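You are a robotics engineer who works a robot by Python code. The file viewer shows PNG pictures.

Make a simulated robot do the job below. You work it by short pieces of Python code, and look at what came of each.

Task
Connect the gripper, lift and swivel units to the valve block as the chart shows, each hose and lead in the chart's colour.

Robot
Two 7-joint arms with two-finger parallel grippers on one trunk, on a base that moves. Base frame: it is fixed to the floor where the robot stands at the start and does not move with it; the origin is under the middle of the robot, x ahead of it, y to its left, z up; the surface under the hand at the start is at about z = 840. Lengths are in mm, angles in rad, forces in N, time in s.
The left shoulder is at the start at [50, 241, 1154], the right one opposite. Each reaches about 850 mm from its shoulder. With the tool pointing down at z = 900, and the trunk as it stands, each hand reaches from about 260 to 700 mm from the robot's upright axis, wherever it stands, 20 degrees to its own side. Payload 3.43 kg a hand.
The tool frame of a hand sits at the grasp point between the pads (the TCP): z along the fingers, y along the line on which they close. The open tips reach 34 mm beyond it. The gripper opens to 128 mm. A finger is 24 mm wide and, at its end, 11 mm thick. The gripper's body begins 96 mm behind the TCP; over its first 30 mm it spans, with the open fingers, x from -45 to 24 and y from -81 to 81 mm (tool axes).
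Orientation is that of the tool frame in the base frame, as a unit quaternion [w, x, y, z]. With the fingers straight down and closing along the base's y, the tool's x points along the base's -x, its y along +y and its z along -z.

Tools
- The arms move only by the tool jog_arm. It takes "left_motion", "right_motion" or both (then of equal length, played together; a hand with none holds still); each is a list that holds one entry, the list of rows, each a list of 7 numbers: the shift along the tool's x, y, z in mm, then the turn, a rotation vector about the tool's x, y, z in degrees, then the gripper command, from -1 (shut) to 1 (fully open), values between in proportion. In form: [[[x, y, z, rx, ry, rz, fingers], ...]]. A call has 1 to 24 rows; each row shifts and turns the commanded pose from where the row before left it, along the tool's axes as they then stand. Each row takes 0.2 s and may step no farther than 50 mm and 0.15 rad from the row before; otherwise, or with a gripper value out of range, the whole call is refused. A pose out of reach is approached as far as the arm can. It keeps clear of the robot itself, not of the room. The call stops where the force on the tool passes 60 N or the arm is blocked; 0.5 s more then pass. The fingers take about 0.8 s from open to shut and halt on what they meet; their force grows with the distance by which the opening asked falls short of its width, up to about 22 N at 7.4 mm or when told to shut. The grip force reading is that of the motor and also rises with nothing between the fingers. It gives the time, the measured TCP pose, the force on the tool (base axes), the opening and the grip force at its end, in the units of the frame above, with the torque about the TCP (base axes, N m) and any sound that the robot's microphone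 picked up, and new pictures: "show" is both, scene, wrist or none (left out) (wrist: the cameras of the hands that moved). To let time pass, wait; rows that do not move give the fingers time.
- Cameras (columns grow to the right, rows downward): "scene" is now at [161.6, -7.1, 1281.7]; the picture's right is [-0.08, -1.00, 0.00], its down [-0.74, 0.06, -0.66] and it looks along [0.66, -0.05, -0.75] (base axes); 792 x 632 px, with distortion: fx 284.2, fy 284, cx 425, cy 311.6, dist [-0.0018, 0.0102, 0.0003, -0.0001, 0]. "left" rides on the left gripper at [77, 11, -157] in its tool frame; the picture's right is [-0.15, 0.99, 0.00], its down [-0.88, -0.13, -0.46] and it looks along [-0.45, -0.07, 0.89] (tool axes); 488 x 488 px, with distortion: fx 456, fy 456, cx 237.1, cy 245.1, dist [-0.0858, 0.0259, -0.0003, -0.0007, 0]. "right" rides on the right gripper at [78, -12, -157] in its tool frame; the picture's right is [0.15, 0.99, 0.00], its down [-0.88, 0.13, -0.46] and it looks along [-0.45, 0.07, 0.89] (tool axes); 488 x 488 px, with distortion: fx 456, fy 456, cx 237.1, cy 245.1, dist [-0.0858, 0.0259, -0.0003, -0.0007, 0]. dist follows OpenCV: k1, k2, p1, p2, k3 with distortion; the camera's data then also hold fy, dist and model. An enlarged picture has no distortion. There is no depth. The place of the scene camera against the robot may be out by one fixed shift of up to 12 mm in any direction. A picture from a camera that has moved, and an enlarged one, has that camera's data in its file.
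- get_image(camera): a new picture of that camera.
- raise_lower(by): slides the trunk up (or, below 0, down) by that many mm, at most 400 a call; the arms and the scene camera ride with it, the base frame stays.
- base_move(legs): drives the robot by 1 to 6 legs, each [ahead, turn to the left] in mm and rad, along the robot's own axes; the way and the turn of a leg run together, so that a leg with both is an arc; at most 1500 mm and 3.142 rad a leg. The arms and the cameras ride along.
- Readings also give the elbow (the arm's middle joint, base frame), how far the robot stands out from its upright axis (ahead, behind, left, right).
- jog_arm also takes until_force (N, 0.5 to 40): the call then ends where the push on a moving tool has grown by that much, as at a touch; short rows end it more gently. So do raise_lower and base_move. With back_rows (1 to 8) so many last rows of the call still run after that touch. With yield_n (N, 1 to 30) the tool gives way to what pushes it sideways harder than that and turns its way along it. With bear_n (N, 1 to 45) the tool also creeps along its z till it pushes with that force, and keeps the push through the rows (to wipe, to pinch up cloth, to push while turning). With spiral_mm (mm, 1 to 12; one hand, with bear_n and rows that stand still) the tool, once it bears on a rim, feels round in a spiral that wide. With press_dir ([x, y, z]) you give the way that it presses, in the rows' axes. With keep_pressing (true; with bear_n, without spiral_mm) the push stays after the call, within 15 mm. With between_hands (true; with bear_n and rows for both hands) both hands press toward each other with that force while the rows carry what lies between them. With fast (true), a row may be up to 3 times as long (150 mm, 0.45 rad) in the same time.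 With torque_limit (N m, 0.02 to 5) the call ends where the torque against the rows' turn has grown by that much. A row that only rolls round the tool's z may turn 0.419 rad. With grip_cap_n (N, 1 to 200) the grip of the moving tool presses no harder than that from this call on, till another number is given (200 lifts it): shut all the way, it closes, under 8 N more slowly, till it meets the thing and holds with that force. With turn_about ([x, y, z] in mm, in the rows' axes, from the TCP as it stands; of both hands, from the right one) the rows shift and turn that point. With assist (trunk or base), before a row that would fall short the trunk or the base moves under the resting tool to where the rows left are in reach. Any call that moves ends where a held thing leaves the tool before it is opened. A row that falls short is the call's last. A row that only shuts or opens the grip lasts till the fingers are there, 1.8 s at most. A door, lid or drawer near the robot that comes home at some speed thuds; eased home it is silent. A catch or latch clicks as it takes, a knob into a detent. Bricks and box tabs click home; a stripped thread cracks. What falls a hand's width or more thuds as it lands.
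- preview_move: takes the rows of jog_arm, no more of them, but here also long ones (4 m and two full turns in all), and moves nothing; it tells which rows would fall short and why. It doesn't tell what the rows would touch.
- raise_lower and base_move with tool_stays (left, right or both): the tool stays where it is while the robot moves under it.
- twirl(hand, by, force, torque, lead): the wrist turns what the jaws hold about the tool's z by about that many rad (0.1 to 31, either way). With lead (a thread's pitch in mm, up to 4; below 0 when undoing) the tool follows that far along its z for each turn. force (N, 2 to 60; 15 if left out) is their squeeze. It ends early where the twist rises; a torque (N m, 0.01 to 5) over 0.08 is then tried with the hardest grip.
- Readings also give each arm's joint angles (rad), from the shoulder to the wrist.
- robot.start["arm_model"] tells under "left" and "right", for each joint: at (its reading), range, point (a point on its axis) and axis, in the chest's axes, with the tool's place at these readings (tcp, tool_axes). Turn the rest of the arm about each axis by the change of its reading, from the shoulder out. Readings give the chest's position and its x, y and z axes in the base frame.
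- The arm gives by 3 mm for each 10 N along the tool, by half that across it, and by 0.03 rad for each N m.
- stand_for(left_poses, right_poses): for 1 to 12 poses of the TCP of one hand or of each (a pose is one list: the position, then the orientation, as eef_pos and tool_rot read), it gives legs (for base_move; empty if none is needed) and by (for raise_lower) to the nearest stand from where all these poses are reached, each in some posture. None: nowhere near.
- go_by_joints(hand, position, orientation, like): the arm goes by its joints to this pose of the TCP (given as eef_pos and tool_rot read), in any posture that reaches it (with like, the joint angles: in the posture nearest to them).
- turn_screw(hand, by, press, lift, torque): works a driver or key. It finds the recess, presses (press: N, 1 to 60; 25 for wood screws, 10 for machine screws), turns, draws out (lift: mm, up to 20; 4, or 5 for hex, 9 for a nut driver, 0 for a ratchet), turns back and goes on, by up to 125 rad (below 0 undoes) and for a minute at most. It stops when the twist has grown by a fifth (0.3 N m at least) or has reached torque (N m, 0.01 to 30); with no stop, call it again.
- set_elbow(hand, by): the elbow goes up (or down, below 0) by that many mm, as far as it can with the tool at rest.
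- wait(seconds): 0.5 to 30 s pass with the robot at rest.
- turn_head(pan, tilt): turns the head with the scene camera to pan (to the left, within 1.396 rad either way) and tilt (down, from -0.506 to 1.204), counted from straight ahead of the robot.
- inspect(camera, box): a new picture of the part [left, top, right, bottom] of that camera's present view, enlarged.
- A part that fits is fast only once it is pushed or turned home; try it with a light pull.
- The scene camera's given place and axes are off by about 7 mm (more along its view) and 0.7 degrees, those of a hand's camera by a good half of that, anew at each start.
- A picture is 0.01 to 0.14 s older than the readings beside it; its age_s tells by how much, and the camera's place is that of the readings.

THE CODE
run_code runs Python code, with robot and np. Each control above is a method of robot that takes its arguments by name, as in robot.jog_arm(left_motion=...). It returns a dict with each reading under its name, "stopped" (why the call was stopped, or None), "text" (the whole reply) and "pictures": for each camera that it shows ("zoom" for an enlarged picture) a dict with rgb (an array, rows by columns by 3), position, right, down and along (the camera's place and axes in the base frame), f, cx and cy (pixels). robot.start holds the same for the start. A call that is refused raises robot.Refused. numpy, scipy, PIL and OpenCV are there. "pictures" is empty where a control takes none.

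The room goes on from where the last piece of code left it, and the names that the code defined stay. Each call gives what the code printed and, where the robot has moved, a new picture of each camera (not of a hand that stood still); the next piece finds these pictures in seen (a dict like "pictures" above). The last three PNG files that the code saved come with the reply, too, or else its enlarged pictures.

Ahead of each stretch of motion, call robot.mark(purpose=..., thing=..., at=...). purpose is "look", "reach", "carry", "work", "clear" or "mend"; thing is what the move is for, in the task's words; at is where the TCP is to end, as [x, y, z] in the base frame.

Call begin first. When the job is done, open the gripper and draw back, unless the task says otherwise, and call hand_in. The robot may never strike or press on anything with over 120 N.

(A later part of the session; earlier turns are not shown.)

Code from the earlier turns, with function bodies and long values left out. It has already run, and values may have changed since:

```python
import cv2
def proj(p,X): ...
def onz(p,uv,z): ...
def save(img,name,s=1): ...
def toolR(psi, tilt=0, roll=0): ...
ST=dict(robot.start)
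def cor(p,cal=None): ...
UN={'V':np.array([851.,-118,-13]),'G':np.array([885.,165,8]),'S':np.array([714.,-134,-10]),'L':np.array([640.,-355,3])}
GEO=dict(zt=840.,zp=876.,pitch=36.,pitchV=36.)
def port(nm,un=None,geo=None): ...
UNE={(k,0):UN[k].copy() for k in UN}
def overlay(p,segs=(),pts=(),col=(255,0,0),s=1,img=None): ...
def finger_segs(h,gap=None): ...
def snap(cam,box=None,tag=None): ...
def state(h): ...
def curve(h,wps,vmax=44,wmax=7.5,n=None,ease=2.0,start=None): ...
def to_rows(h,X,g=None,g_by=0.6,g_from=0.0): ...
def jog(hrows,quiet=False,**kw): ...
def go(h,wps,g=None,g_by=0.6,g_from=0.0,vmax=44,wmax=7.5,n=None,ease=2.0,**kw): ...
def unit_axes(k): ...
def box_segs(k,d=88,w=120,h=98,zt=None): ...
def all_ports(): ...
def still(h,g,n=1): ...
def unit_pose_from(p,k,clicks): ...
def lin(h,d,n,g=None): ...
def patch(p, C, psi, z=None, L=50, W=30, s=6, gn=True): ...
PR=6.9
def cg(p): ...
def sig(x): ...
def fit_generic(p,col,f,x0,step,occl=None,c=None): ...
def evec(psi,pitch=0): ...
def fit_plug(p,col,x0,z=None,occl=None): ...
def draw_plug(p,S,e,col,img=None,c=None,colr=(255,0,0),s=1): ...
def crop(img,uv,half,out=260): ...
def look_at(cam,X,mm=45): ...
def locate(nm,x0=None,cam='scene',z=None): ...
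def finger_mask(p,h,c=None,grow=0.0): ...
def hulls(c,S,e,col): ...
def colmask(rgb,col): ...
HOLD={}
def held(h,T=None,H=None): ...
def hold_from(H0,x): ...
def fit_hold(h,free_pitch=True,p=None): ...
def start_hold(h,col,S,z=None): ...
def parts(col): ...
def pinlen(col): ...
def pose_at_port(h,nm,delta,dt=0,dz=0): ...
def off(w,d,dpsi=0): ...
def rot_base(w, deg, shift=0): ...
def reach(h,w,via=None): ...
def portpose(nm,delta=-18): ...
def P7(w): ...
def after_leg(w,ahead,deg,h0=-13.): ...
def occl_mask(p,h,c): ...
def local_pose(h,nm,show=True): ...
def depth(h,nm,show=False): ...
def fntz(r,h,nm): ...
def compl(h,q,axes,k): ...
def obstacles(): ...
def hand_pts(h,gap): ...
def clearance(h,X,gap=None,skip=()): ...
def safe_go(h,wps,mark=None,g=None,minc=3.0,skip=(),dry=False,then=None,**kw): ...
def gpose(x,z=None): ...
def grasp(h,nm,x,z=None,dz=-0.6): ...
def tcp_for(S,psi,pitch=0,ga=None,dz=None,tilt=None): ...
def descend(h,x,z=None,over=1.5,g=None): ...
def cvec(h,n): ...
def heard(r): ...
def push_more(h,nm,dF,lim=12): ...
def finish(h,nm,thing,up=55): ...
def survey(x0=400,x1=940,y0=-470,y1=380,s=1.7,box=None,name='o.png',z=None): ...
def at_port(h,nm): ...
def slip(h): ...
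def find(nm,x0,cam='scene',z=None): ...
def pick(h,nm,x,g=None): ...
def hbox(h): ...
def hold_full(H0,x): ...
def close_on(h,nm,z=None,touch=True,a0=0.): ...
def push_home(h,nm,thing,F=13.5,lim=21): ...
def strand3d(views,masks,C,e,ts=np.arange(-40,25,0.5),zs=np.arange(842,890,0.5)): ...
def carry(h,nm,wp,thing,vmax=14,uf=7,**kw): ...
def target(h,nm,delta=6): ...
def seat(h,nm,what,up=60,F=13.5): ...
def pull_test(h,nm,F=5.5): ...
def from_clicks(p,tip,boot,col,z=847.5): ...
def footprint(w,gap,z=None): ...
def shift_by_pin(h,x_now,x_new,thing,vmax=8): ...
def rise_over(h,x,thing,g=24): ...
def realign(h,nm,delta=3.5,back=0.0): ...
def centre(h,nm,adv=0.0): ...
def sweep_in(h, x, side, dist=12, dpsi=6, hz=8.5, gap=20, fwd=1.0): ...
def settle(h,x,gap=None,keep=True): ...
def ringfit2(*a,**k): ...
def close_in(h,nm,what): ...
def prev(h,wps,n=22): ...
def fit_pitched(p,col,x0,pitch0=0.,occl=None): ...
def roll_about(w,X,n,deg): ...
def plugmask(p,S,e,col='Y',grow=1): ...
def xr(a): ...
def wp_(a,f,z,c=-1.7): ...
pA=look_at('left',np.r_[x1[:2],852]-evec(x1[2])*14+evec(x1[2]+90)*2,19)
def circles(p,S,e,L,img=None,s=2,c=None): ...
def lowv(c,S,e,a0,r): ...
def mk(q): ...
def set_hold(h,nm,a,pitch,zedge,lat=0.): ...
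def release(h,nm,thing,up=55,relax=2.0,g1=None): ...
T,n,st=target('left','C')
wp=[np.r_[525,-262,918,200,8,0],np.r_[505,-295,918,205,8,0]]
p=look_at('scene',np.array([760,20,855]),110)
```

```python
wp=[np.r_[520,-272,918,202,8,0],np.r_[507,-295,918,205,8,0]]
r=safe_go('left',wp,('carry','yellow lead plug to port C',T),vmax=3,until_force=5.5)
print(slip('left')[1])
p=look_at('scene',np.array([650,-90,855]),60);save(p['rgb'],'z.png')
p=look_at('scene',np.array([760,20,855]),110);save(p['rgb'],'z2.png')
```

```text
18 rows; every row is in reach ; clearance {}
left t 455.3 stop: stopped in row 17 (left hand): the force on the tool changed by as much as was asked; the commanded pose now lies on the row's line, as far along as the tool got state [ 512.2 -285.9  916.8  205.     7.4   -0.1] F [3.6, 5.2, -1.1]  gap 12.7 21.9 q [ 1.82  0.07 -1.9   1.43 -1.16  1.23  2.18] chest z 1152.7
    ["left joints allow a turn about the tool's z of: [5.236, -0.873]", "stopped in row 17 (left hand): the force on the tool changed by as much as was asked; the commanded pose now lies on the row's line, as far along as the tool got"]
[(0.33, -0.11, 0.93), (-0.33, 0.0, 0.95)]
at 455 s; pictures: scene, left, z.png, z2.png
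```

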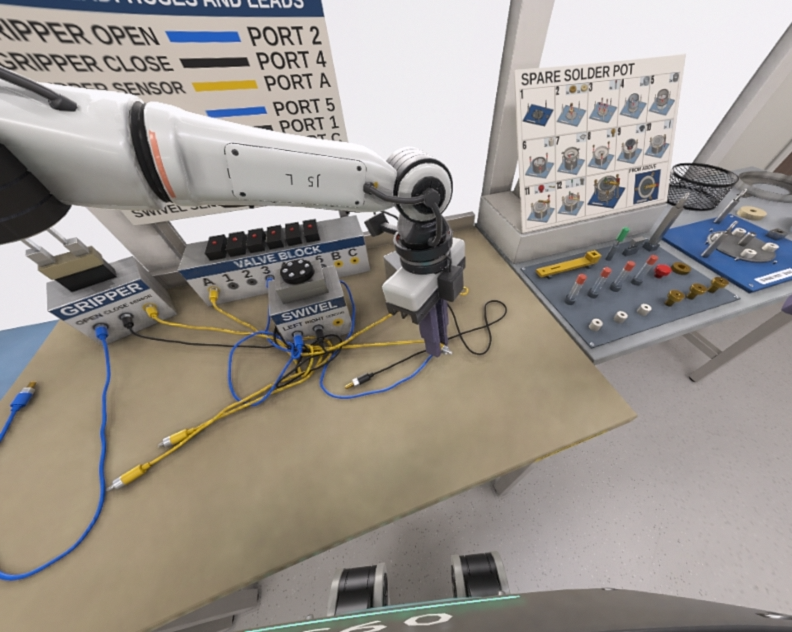

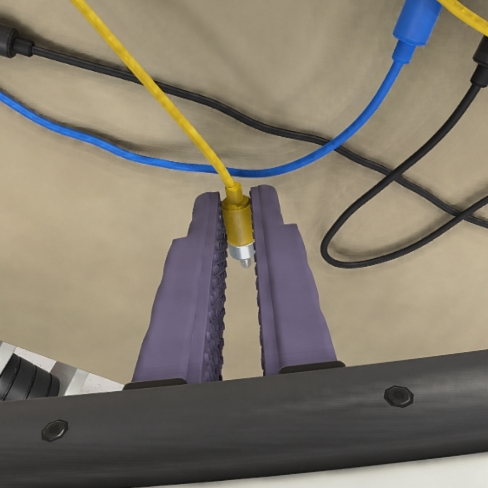

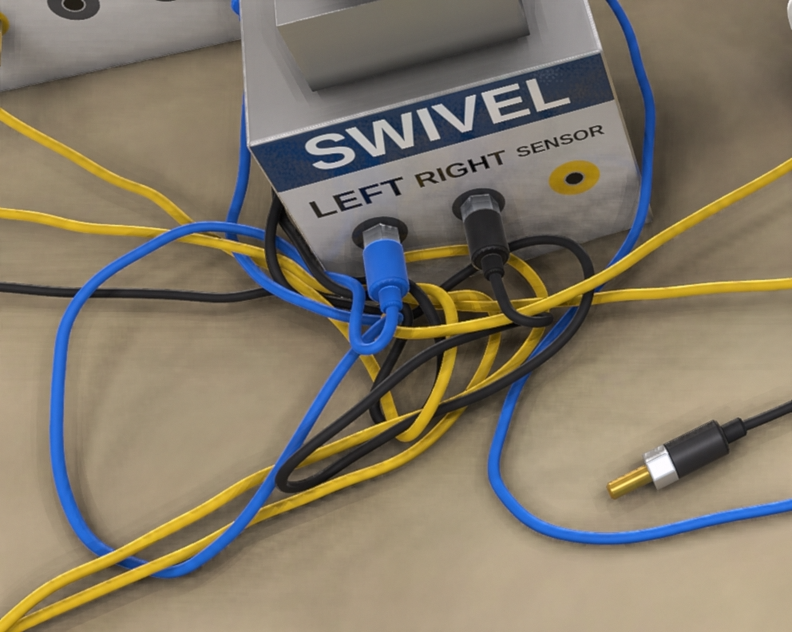

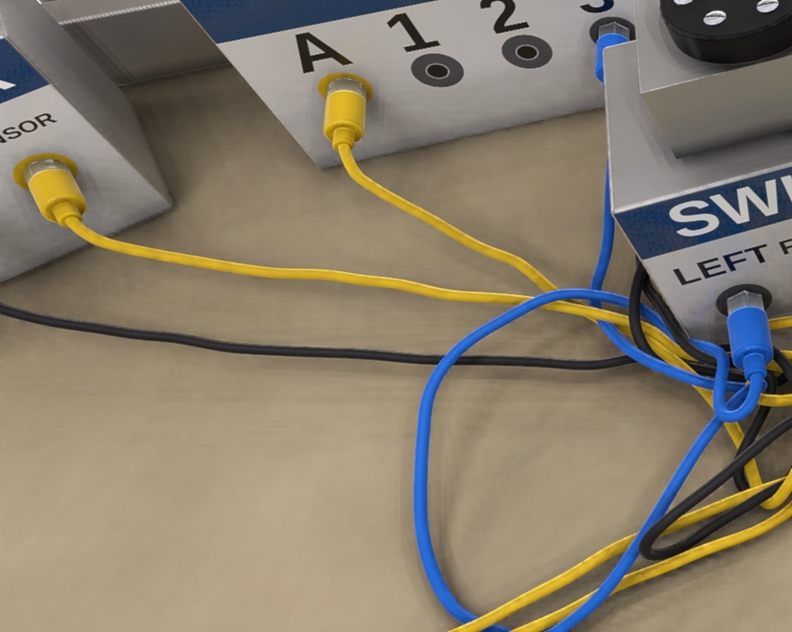

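```python
wp=[np.r_[502,-305,917,206,8,0],np.r_[490,-328,917,208,8,0]]
r=safe_go('left',wp,('carry','yellow lead plug to port C',T),vmax=2.5,until_force=5.5)
print(slip('left')[1])
p=look_at('scene',np.array([650,-110,855]),60);save(p['rgb'],'z.png')
p=look_at('scene',np.array([760,20,855]),110);save(p['rgb'],'z2.png')
```

```text
21 rows; every row is in reach ; clearance {}
left t 457.5 stop: stopped in row 8 (left hand): the force on the tool changed by as much as was asked; the commanded pose now lies on the row's line, as far along as the tool got state [ 509.2 -292.9  916.8  205.9    7.8   -0. ] F [3.8, 5.0, 0.1]  gap 12.7 22.0 q [ 1.81  0.05 -1.89  1.41 -1.16  1.23  2.2 ] chest z 1152.7
    ["left joints allow a turn about the tool's z of: [5.236, -0.873]", "stopped in row 8 (left hand): the force on the tool changed by as much as was asked; the commanded pose now lies on the row's line, as far along as the tool got"]
[(0.33, -0.11, 0.93), (-0.33, 0.0, 0.95)]
at 458 s; pictures: scene, left, z.png, z2.png
```

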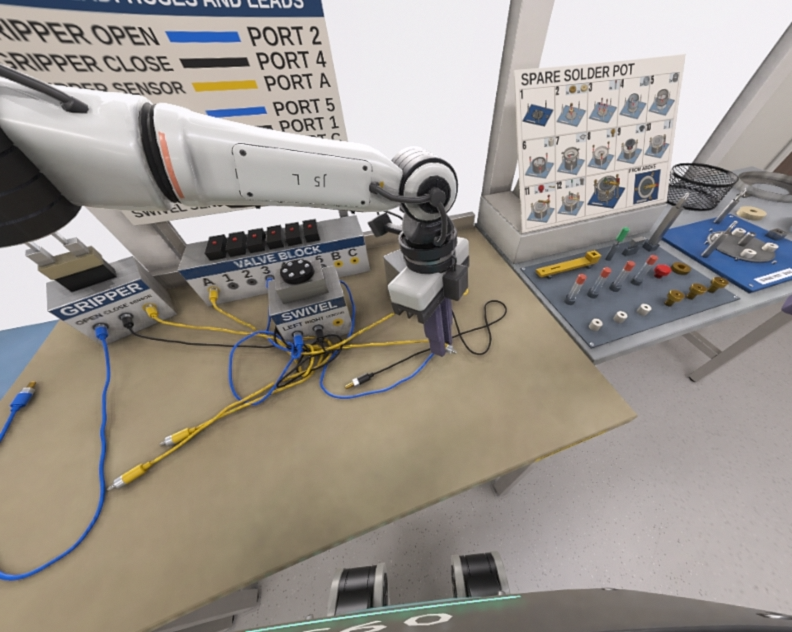

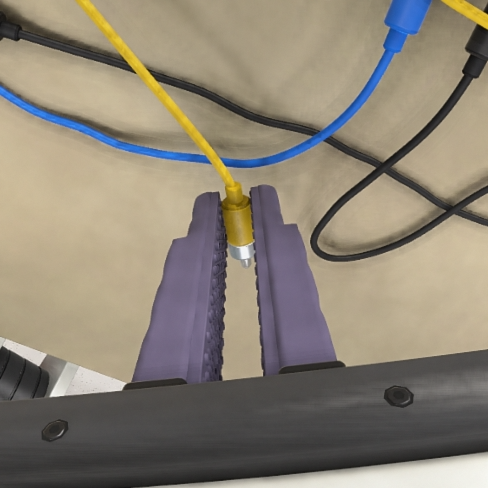

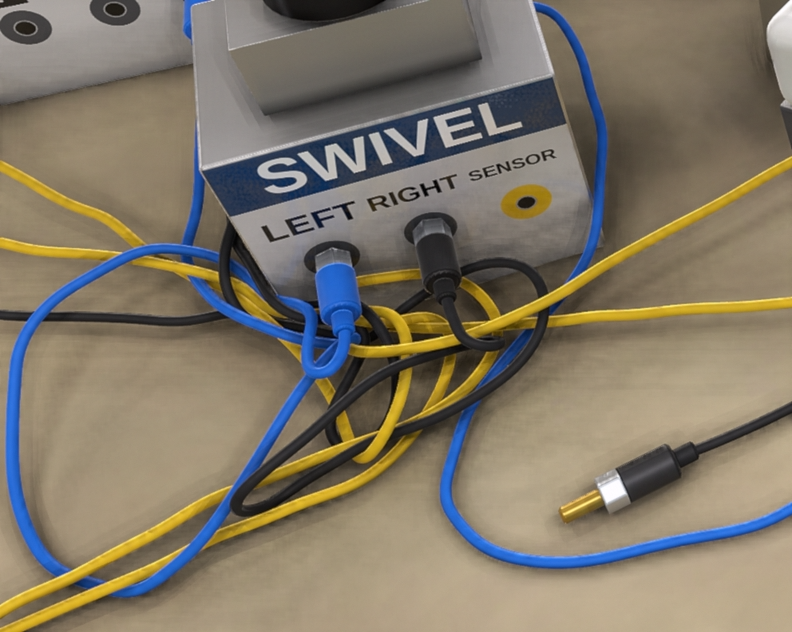

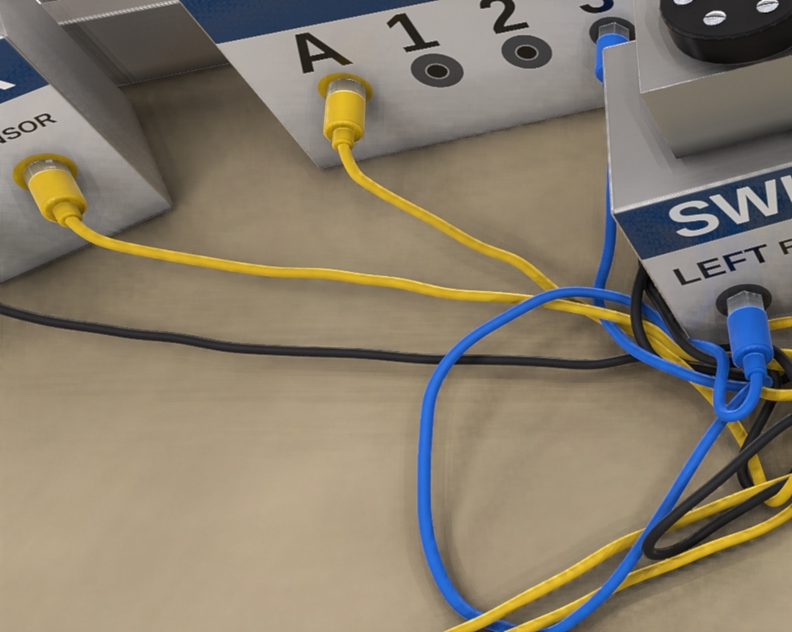

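```python
st=state('left');d=evec(240)
robot.mark(purpose='carry',thing='yellow lead plug to port C',at=[float(v) for v in T[:3]])
r=jog({'left':lin('left',d*22,22)+still('left',0,2)},show='none',until_force=6.5)
print(slip('left')[1])
p=look_at('scene',np.array([650,-110,855]),60);save(p['rgb'],'z.png')
p=look_at('scene',np.array([760,20,855]),110);save(p['rgb'],'z2.png')
```

```text
left t 461.3 stop: stopped in row 17 (left hand): the force on the tool changed by as much as was asked; the commanded pose now lies on the row's line, as far along as the tool got state [ 505.6 -301.2  917.6  205.7    7.4   -0.3] F [4.7, 6.3, -1.4]  gap 12.7 22.1 q [ 1.81  0.01 -1.89  1.37 -1.15  1.25  2.19] chest z 1152.7
    ["left joints allow a turn about the tool's z of: [5.236, -0.873]", "stopped in row 17 (left hand): the force on the tool changed by as much as was asked; the commanded pose now lies on the row's line, as far along as the tool got"]
[(0.33, -0.11, 0.92), (-0.44, 0.0, 0.94)]
at 461 s; pictures: scene, left, z.png, z2.png
```

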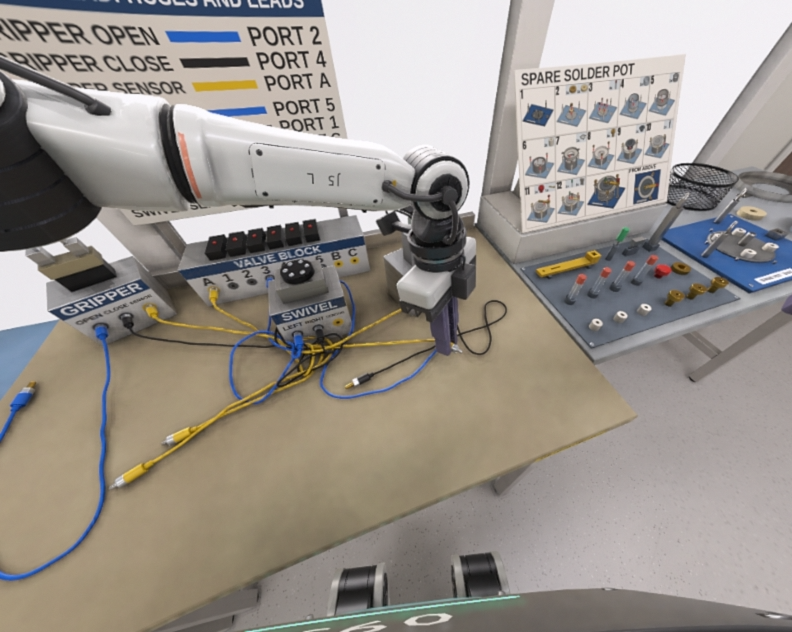

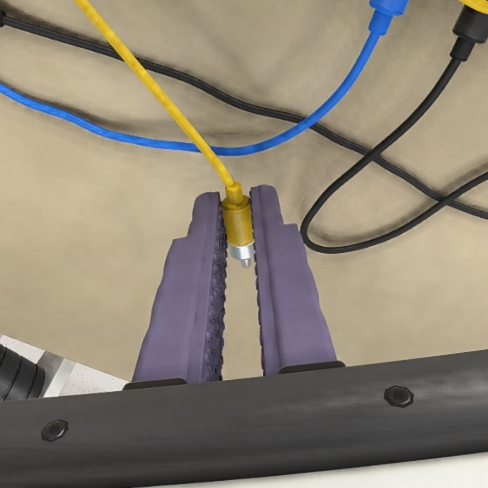

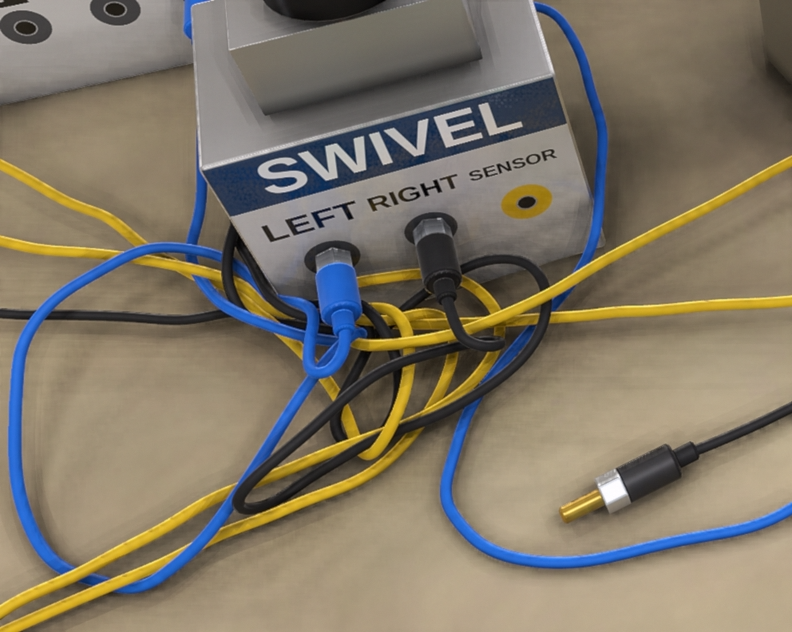

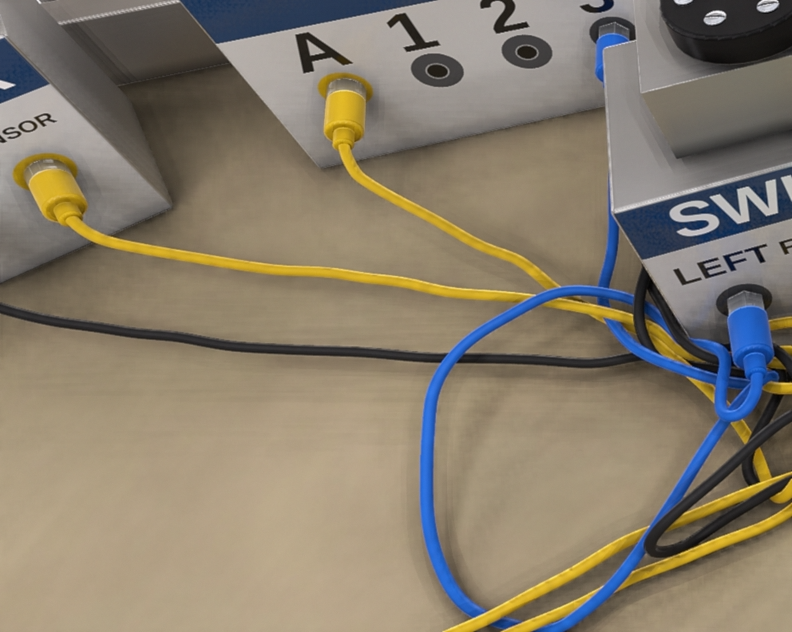

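```python
p=snap('scene');c=cg(p);uv=proj(c,np.array([645,-92,850.]));print(uv)
p=snap('scene',[uv[0]-45,uv[1]-32,uv[0]+45,uv[1]+40]);pk=p
save(cv2.resize(p['rgb'],None,fx=1.8,fy=1.8,interpolation=cv2.INTER_CUBIC),'z.png')
g=(255*(p['rgb']/255.)**0.55).astype(np.uint8);save(cv2.resize(g,None,fx=1.8,fy=1.8,interpolation=cv2.INTER_CUBIC),'z2.png')
p=look_at('scene',np.array([610,-340,875]),70);save(p['rgb'],'z3.png')
```

```text
[303.377 354.336]
at 461 s; pictures: z.png, z2.png, z3.png
```

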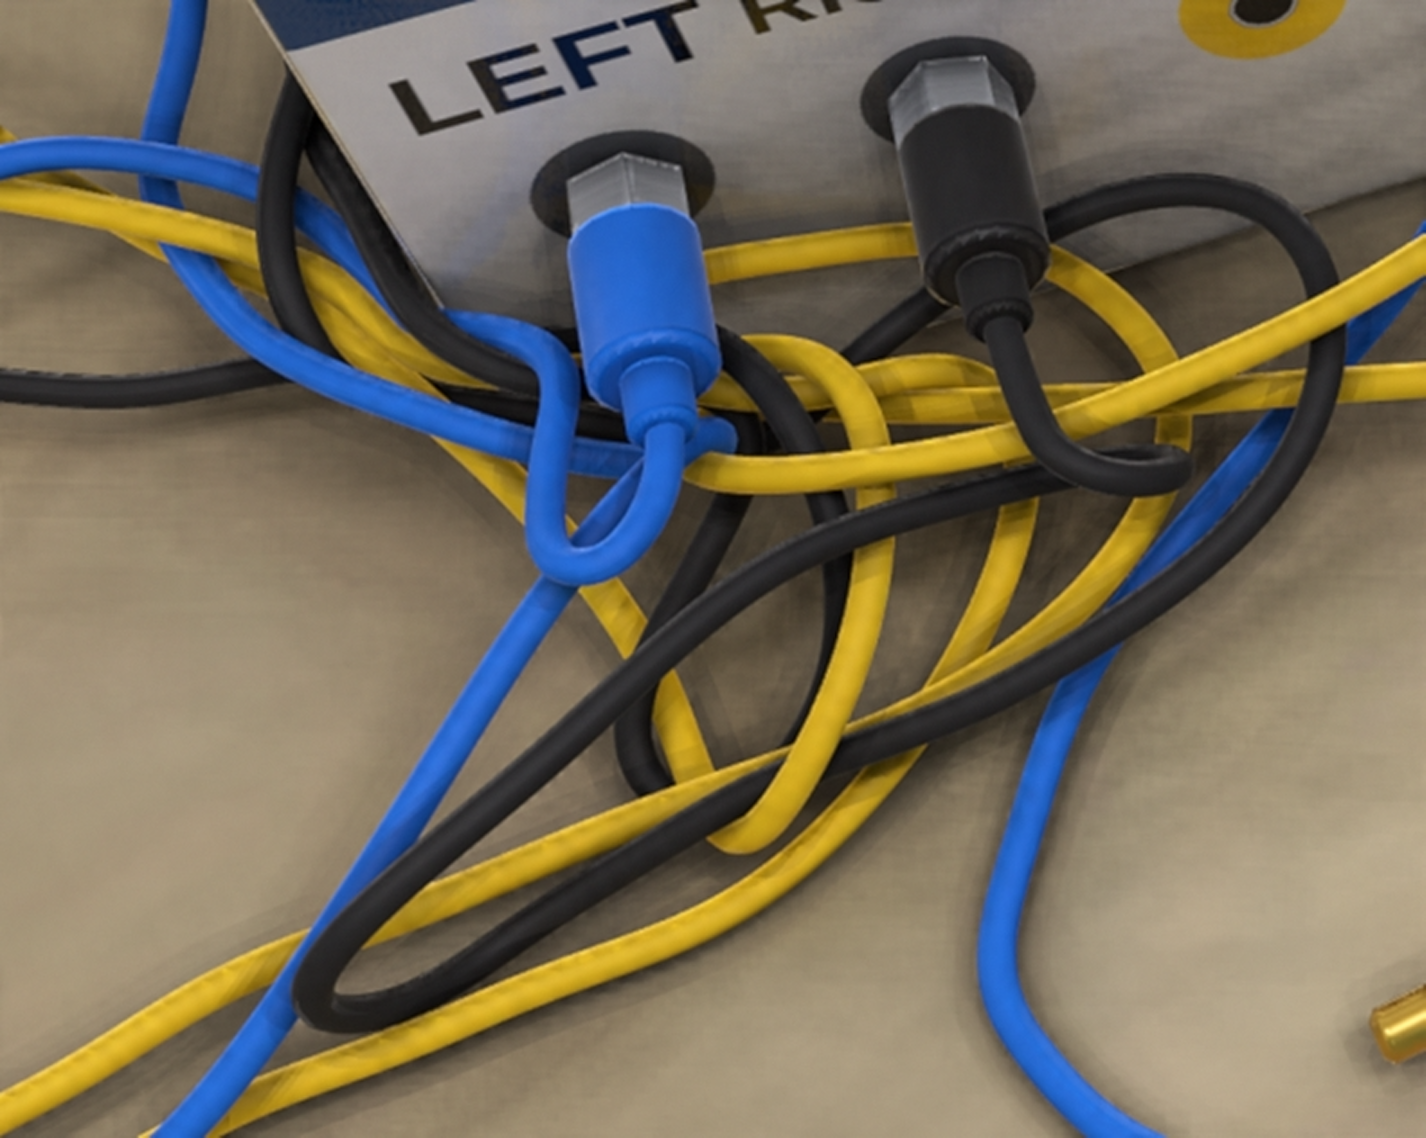

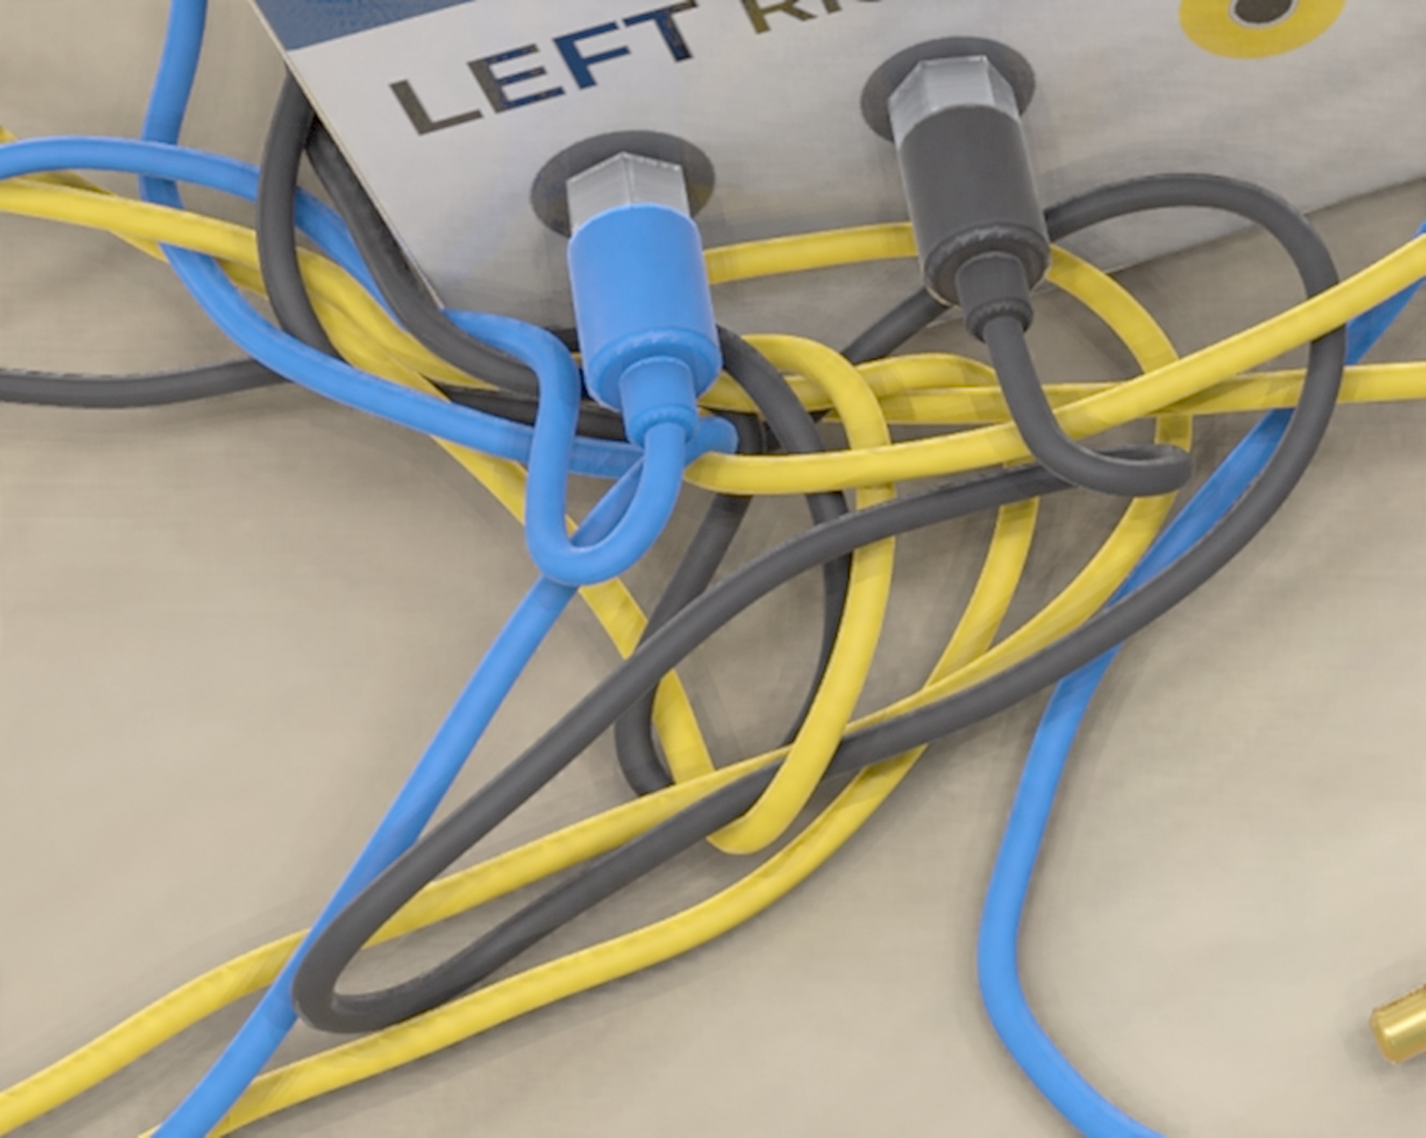

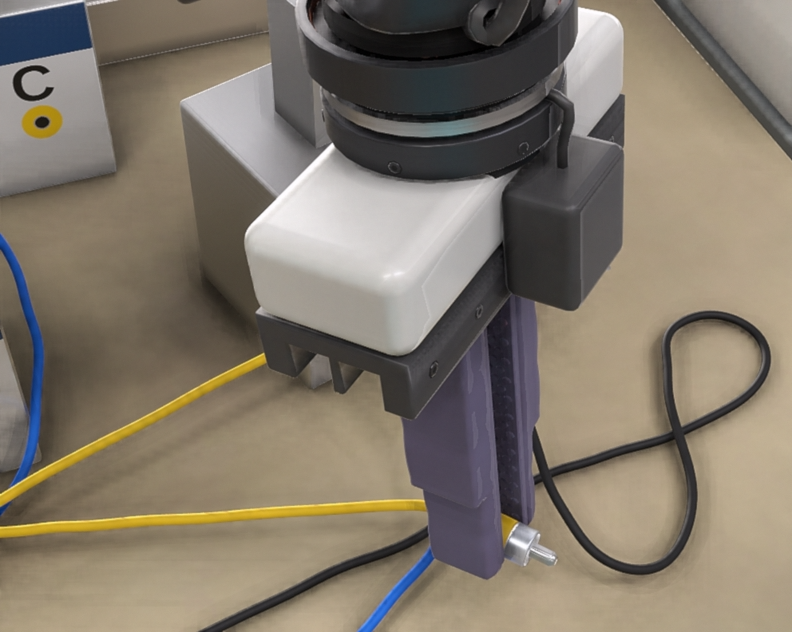

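```python
c=cg(pk)
for nm,uv,z in[('hook',(690,435),852),('y3b@1000',(1000,403),855),('y3b@1400',(1400,382),860),('corner L',(445,310),840.5),('K2loop',(660,780),843)]:
    print(nm,onz(c,np.array(uv)/1.8,z).round(1))
S,e=held('left');boot=S-e*35.6;Pk=onz(c,np.array([690,435])/1.8,852);print('boot',boot.round(1),'Lf',np.linalg.norm(boot-Pk).round(1))
XC,nC=port('C');bC=XC-nC*35.6;a=np.radians(UN['S'][2]);nS=np.array([np.cos(a),np.sin(a),0]);tS=np.array([-np.sin(a),np.cos(a),0])
cor_=np.r_[UN['S'][:2],865]-tS*62-nS*2
print('need',(np.linalg.norm(Pk-cor_)+np.linalg.norm(cor_-bC)).round(1),cor_.round(1),bC.round(1))
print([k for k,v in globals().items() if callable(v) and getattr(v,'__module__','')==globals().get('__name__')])
print(UN,UNE)
```

```text
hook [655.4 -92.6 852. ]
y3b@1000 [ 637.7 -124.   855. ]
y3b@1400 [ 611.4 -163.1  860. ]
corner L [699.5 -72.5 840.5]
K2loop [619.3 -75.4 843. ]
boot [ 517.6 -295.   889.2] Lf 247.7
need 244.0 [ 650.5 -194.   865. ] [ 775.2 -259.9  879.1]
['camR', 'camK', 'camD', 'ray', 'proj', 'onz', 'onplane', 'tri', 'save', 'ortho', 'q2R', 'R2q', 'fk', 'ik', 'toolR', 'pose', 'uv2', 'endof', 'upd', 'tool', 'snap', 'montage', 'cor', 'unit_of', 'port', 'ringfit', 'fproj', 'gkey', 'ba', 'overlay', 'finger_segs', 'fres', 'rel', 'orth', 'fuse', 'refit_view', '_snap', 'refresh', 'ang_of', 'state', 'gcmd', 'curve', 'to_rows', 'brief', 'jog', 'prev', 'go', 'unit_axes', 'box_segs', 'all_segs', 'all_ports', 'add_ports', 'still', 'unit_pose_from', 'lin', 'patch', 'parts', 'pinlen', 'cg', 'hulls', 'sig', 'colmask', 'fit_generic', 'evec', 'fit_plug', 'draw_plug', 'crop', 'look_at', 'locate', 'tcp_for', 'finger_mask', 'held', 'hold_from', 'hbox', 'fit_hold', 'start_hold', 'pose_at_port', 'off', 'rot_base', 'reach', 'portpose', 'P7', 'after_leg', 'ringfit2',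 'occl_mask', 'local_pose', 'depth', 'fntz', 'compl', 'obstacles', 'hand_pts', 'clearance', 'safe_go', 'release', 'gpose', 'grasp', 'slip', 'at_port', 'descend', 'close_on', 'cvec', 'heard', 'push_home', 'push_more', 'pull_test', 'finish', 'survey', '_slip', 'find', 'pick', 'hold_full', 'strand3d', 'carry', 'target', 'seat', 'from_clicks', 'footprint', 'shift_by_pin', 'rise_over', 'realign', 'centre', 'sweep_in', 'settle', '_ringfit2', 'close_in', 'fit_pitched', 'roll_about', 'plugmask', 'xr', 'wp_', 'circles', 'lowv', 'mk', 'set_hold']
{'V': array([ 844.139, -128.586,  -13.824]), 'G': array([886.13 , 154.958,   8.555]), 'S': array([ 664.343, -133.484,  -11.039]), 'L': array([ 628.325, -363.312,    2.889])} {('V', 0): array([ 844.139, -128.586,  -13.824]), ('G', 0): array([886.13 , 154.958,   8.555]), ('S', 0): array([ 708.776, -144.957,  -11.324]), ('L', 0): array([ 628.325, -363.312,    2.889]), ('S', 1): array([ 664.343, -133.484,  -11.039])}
at 461 s; pictures: none, as the robot has not moved
```

```python
import linecache
h='left';st=state(h);H=HOLD[h]
def pose_for_S(h,S,psi,tilt=None):
    H=HOLD[h];tilt=np.degrees(np.arctan2(H['e'][2],-H['e'][0])) if tilt is None else tilt
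    return np.r_[np.array(S)-toolR(psi,tilt)@H['S'],psi,tilt,0]
for psi in(252,246,240):
    D=pose_for_S(h,[572,-297,GEO['zt']+PR],psi)
    wp=[np.r_[517,-286,902,228,8,0],np.r_[545,-278,892,psi-2,8,0],off(D,[0,0,12]),off(D,[0,0,0.5])]
    try: X=safe_go(h,wp,dry=True,vmax=14);print(psi,'ok');break
    except Exception as e: print(psi,e)
```

```text
10 rows; every row is in reach ; clearance {'Lup': (26.8, 10), 'plugLU': (27.4, 9)}
252 ok
at 461 s; pictures: scene
```

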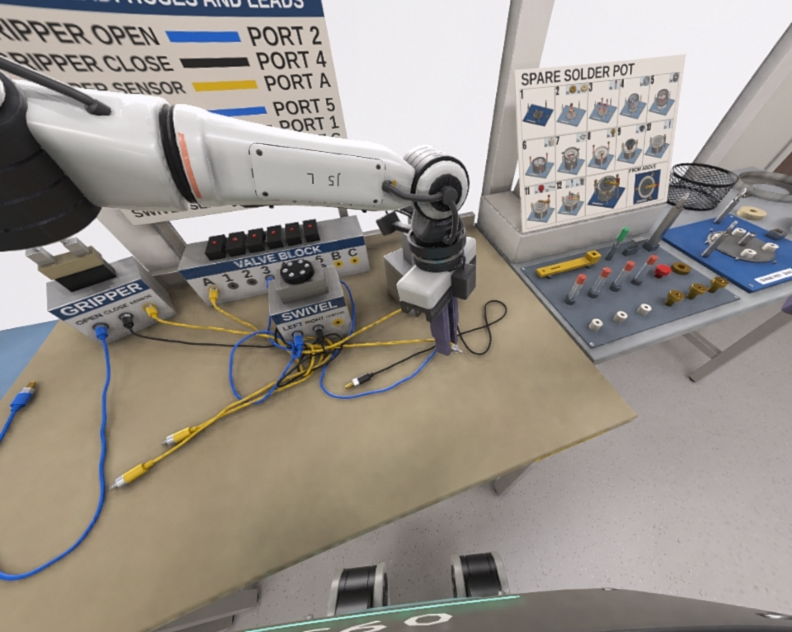

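```python
wp[-1]=off(D,[0,0,1.0])
r=safe_go(h,wp,('mend','yellow lead plug, laid down to free the hand for making slack'),vmax=14)
print(slip(h)[1])
p=look_at('scene',np.array([620,-170,855]),90);save(p['rgb'],'z.png')
```

```text
10 rows; every row is in reach ; clearance {'Lup': (26.8, 10), 'plugLU': (27.4, 9)}
left t 463.7 stop: None state [ 575.5 -278.1  875.4  251.9    8.8   -0.2] F [0.6, 0.2, 0.3]  gap 12.7 21.9 q [ 1.81  0.14 -2.05  1.43 -1.21  1.03  2.89] chest z 1152.7
    ["left joints allow a turn about the tool's z of: [5.934, -0.349]"]
[(0.0, 0.22, 0.87), (-1.33, 0.0, 0.85)]
at 464 s; pictures: scene, left, z.png
```

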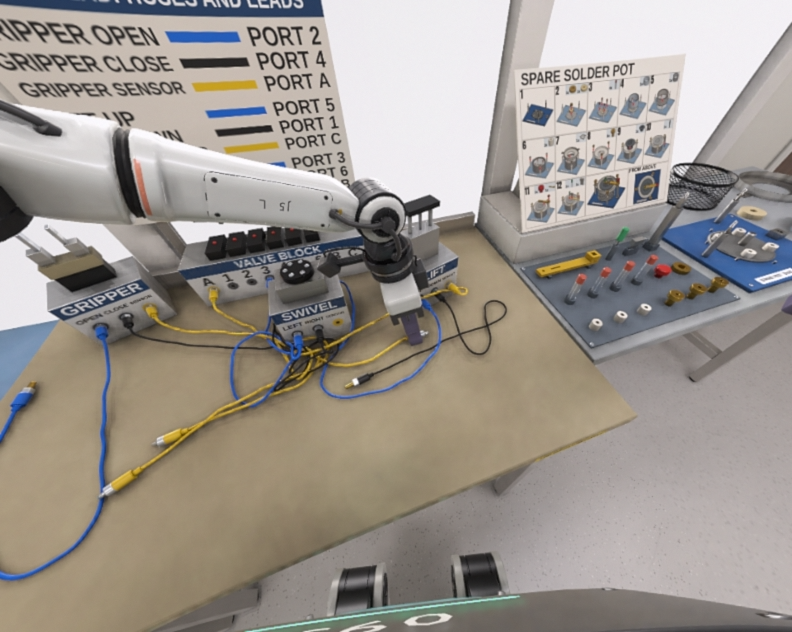

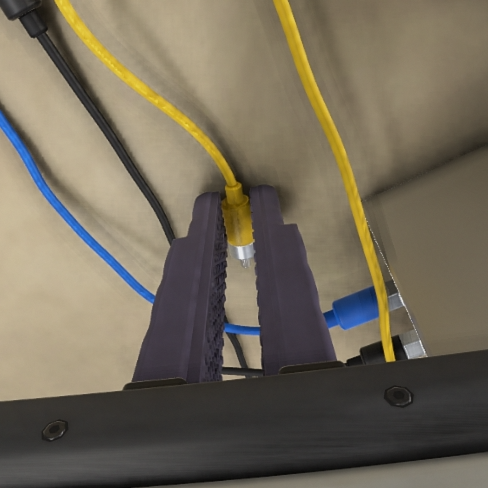

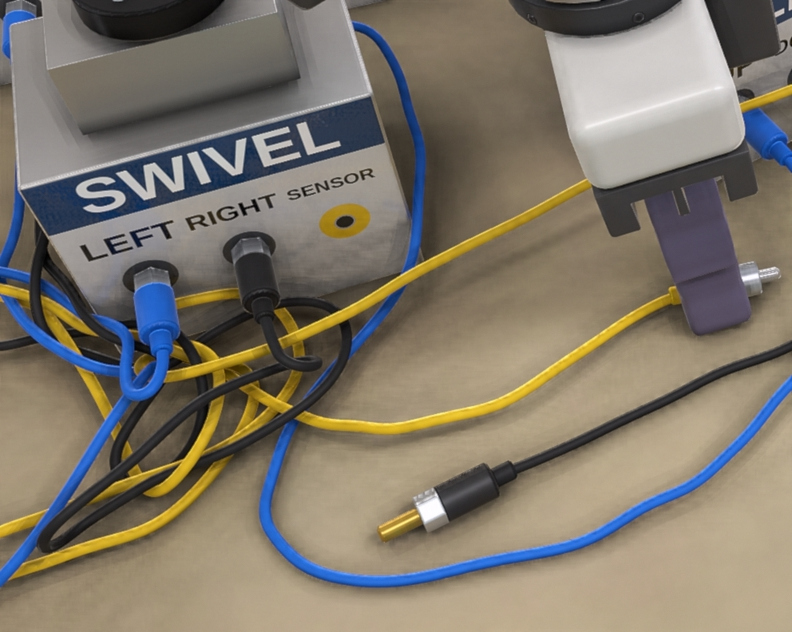

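```python
robot.mark(purpose='clear',thing='yellow lead plug',at=[float(v) for v in state(h)[:3]+[0,0,30]])
r=jog({h:still(h,20,1)+still(h,27,1)+lin(h,[0,0,12],1,g=27)+lin(h,[0,0,22],1,g=27)},show='none');HOLD[h]=None
nS,tS=unit_axes('S');SC=np.r_[UN['S'][:2],0]+nS*45
st=state(h);W=np.r_[SC[:2],1030,79,0,0]
wp=[off(st,[-12,20,55],-15),np.r_[580,-190,1040,170,4,0],np.r_[680,-145,1050,95,0,0],W]
r=safe_go(h,wp,('mend','swivel unit, to slide it part of the way back',np.r_[SC[:2],928]),g=104,wmax=8.3)
pA=snap('left');save(overlay(cor(pA),box_segs('S')+finger_segs('left'),s=2),'a.png')
```

```text
left t 465.9 stop: None state [ 574.4 -277.9  910.6  251.9    8.7   -0.1] F [0.2, 0.1, 0.5]  gap 26.6 0.0 q [ 1.87  0.16 -2.01  1.44 -1.17  1.09  2.89] chest z 1152.6
    ["left joints allow a turn about the tool's z of: [5.934, -0.524]"]
22 rows; every row is in reach ; clearance {'L': (-4.5, 1), 'plugLU': (7.3, 1), 'Lup': (18.3, 1), 'Sdisc': (19.1, 21)}
Traceback (most recent call last):
  File "code151", line 6, in <module>
    r=safe_go(h,wp,('mend','swivel unit, to slide it part of the way back',np.r_[SC[:2],928]),g=104,wmax=8.3)
  File "code50", line 37, in safe_go
    if 'every row' not in t or (cl and min(v[0] for v in cl.values())<minc): raise RuntimeError('path not clear')
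                                                                             ^^^^^^^^^^^^^^^^^^^^^^^^^^^^^^^^^^^^
RuntimeError: path not clear
at 466 s; pictures: scene, left
```

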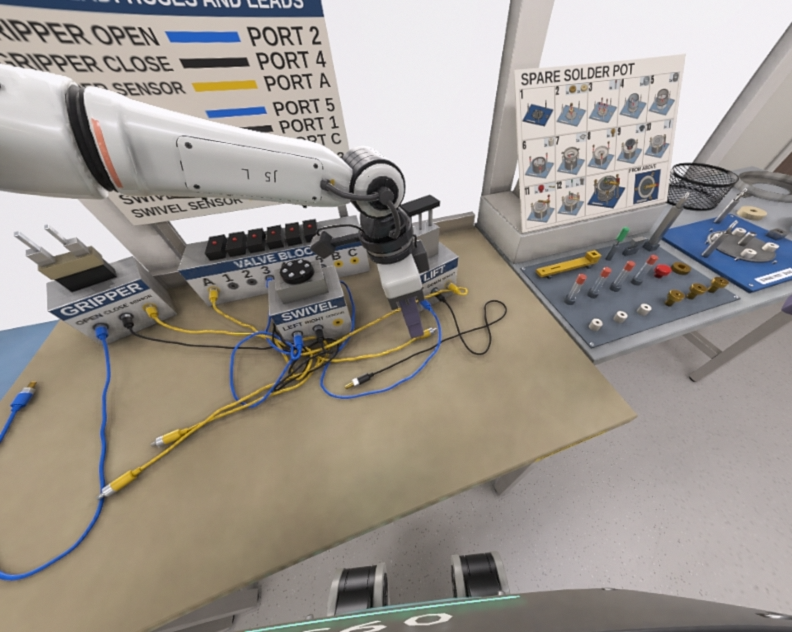

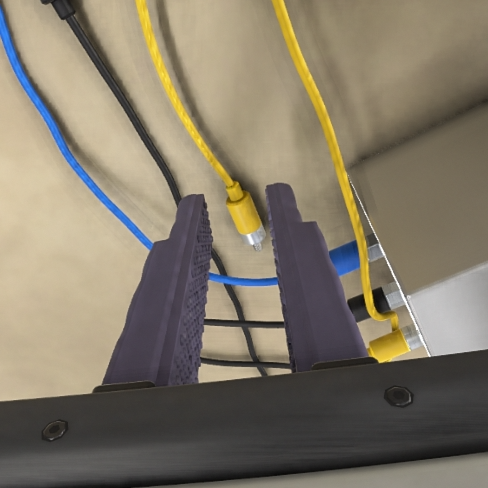

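```python
X=curve(h,wp,wmax=8.3);print(clearance(h,X[:7],27))
Hp=hand_pts(h,104)
def clear_from(X,gap):
    best={}
    for i,x in enumerate(X):
        P=x[:3]+hand_pts(h,gap)@toolR(*x[3:]).T
        for nm,c,A,hs in obstacles():
            q=np.abs((P-c)@A.T)-hs;d=(np.linalg.norm(np.maximum(q,0),axis=1)+np.minimum(q.max(1),0)).min()
            if d<30 and d<best.get(nm,(99,))[0]: best[nm]=(round(float(d),1),i)
    return best
cl=clear_from(X[6:],104);print(cl);assert min(v[0] for v in cl.values())>8
robot.mark(purpose='mend',thing='swivel unit, to slide it part of the way back',at=[float(v) for v in np.r_[SC[:2],928]])
r=go(h,wp,104,g_by=0.85,g_from=0.3,wmax=8.3,show='none')
pA=snap('left');save(overlay(cor(pA),box_segs('S')+finger_segs('left'),s=2),'a.png')
```

```text
{'plugLU': (21.6, 1), 'L': (28.9, 1)}
{'Sdisc': (19.5, 13)}
left t 471.2 stop: None state [ 710.9 -143.5 1031.2   79.1   -0.     0. ] F [-0.2, -0.3, 0.1]  gap 103.4 0.0 q [ 1.84  0.48 -1.65  1.3  -1.35  1.69 -0.45] chest z 1152.2
    ["left joints allow a turn about the tool's z of: [2.443, -3.491]"]
at 471 s; pictures: scene, left, a.png
```

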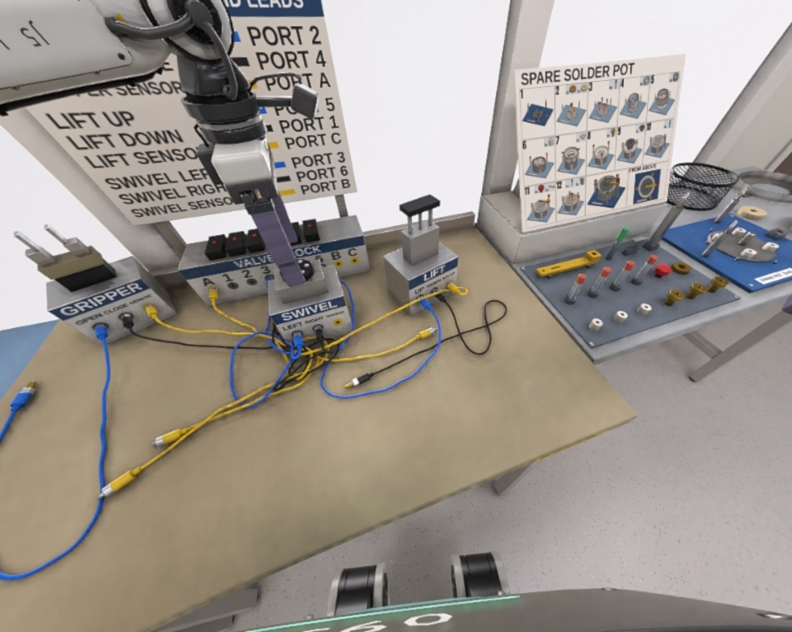

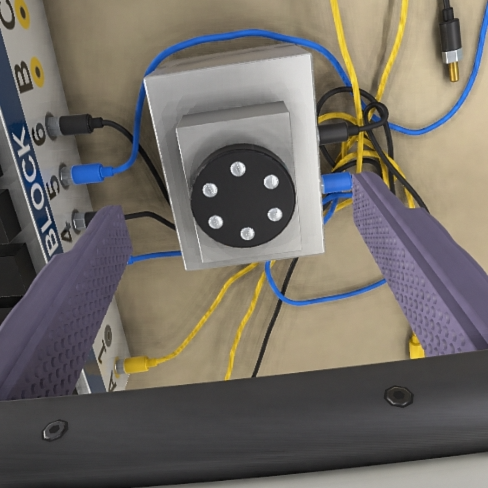

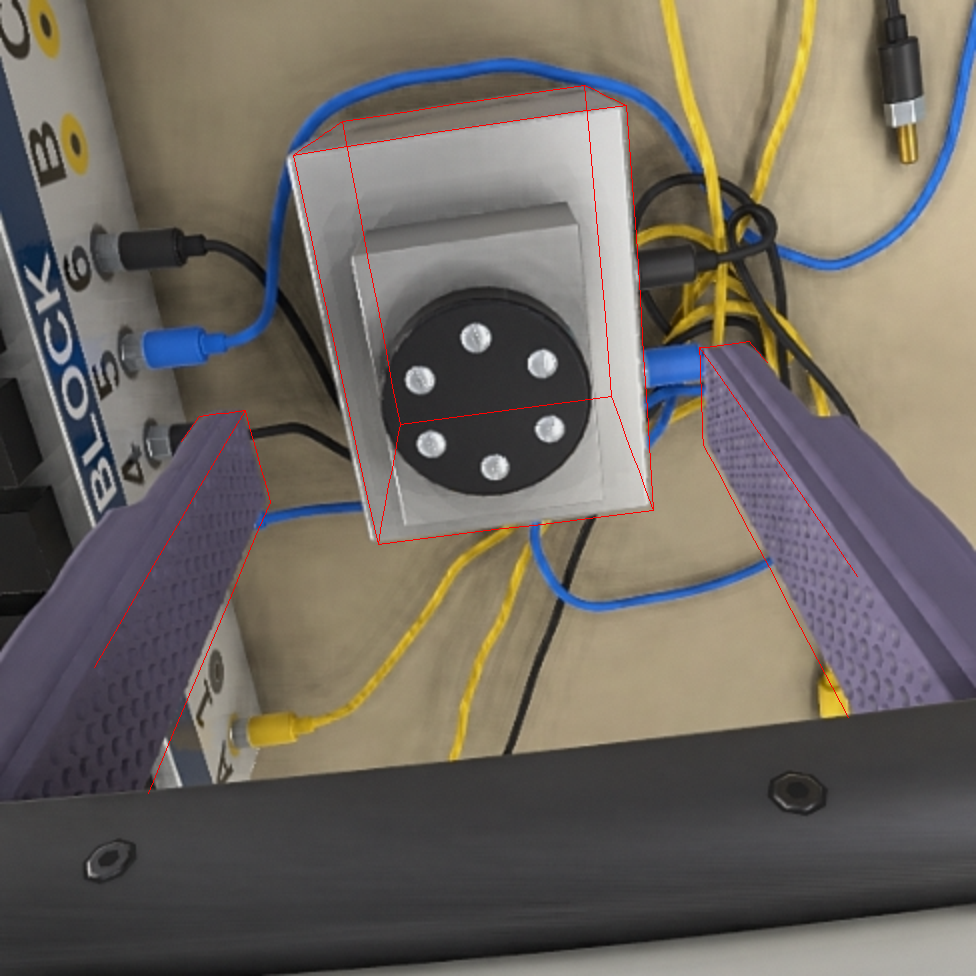

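```python
nV,tV=unit_axes('V')
X=curve(h,[np.r_[SC[:2],990,79,0,0],np.r_[SC[:2],930,79,0,0]],vmax=30)
r=jog({h:to_rows(h,X)},show='none')
assert not r['stopped'] and abs(r[h+'_force'][2])<4
r=jog({h:still(h,70,1)},show='none');print(ST['left_finger_gap'])
assert 84<ST['left_finger_gap']<92
st0=state(h);d=17*nV-8*tV
robot.mark(purpose='mend',thing='swivel unit, slid back to give the lead slack',at=[float(v) for v in st0[:3]+d])
r=go(h,[np.r_[st0[:3]+d*1.12,st0[3:]]],vmax=6,until_force=30,show='none')
print((state(h)-st0).round(1),d.round(1))
p=look_at('scene',np.array([680,-140,875]),80);save(p['rgb'],'z.png')
```

```text
left t 472.6 stop: None state [ 707.1 -142.6  928.9   78.6    0.1    0. ] F [0.9, -0.1, 0.3]  gap 103.4 0.2 q [ 1.69  0.52 -1.72  1.39 -1.45  1.5  -0.42] chest z 1154.3
    ["left joints allow a turn about the tool's z of: [2.443, -3.665]"]
left t 473.4 stop: None state [ 707.9 -142.7  929.8   78.8    0.1   -0.1] F [2.1, -1.0, 0.3] [1.26, -0.57, 0.08] gap 90.1 22.5 q [ 1.69  0.52 -1.72  1.39 -1.45  1.5  -0.42] chest z 1154.3
    ["left joints allow a turn about the tool's z of: [2.443, -3.665]"]
90.1
left t 474.9 stop: None state [ 717.8 -151.2  929.9   78.7    0.6    0.7] F [-14.2, 11.5, 0.7]  gap 90.0 22.1 q [ 1.68  0.46 -1.72  1.28 -1.44  1.52 -0.47] chest z 1154.7
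    ["left joints allow a turn about the tool's z of: [2.443, -3.491]"]
[ 9.9 -8.5  0.1 -0.1  0.5  0.8] [ 14.6 -11.8   0. ]
at 475 s; pictures: scene, left, z.png
```

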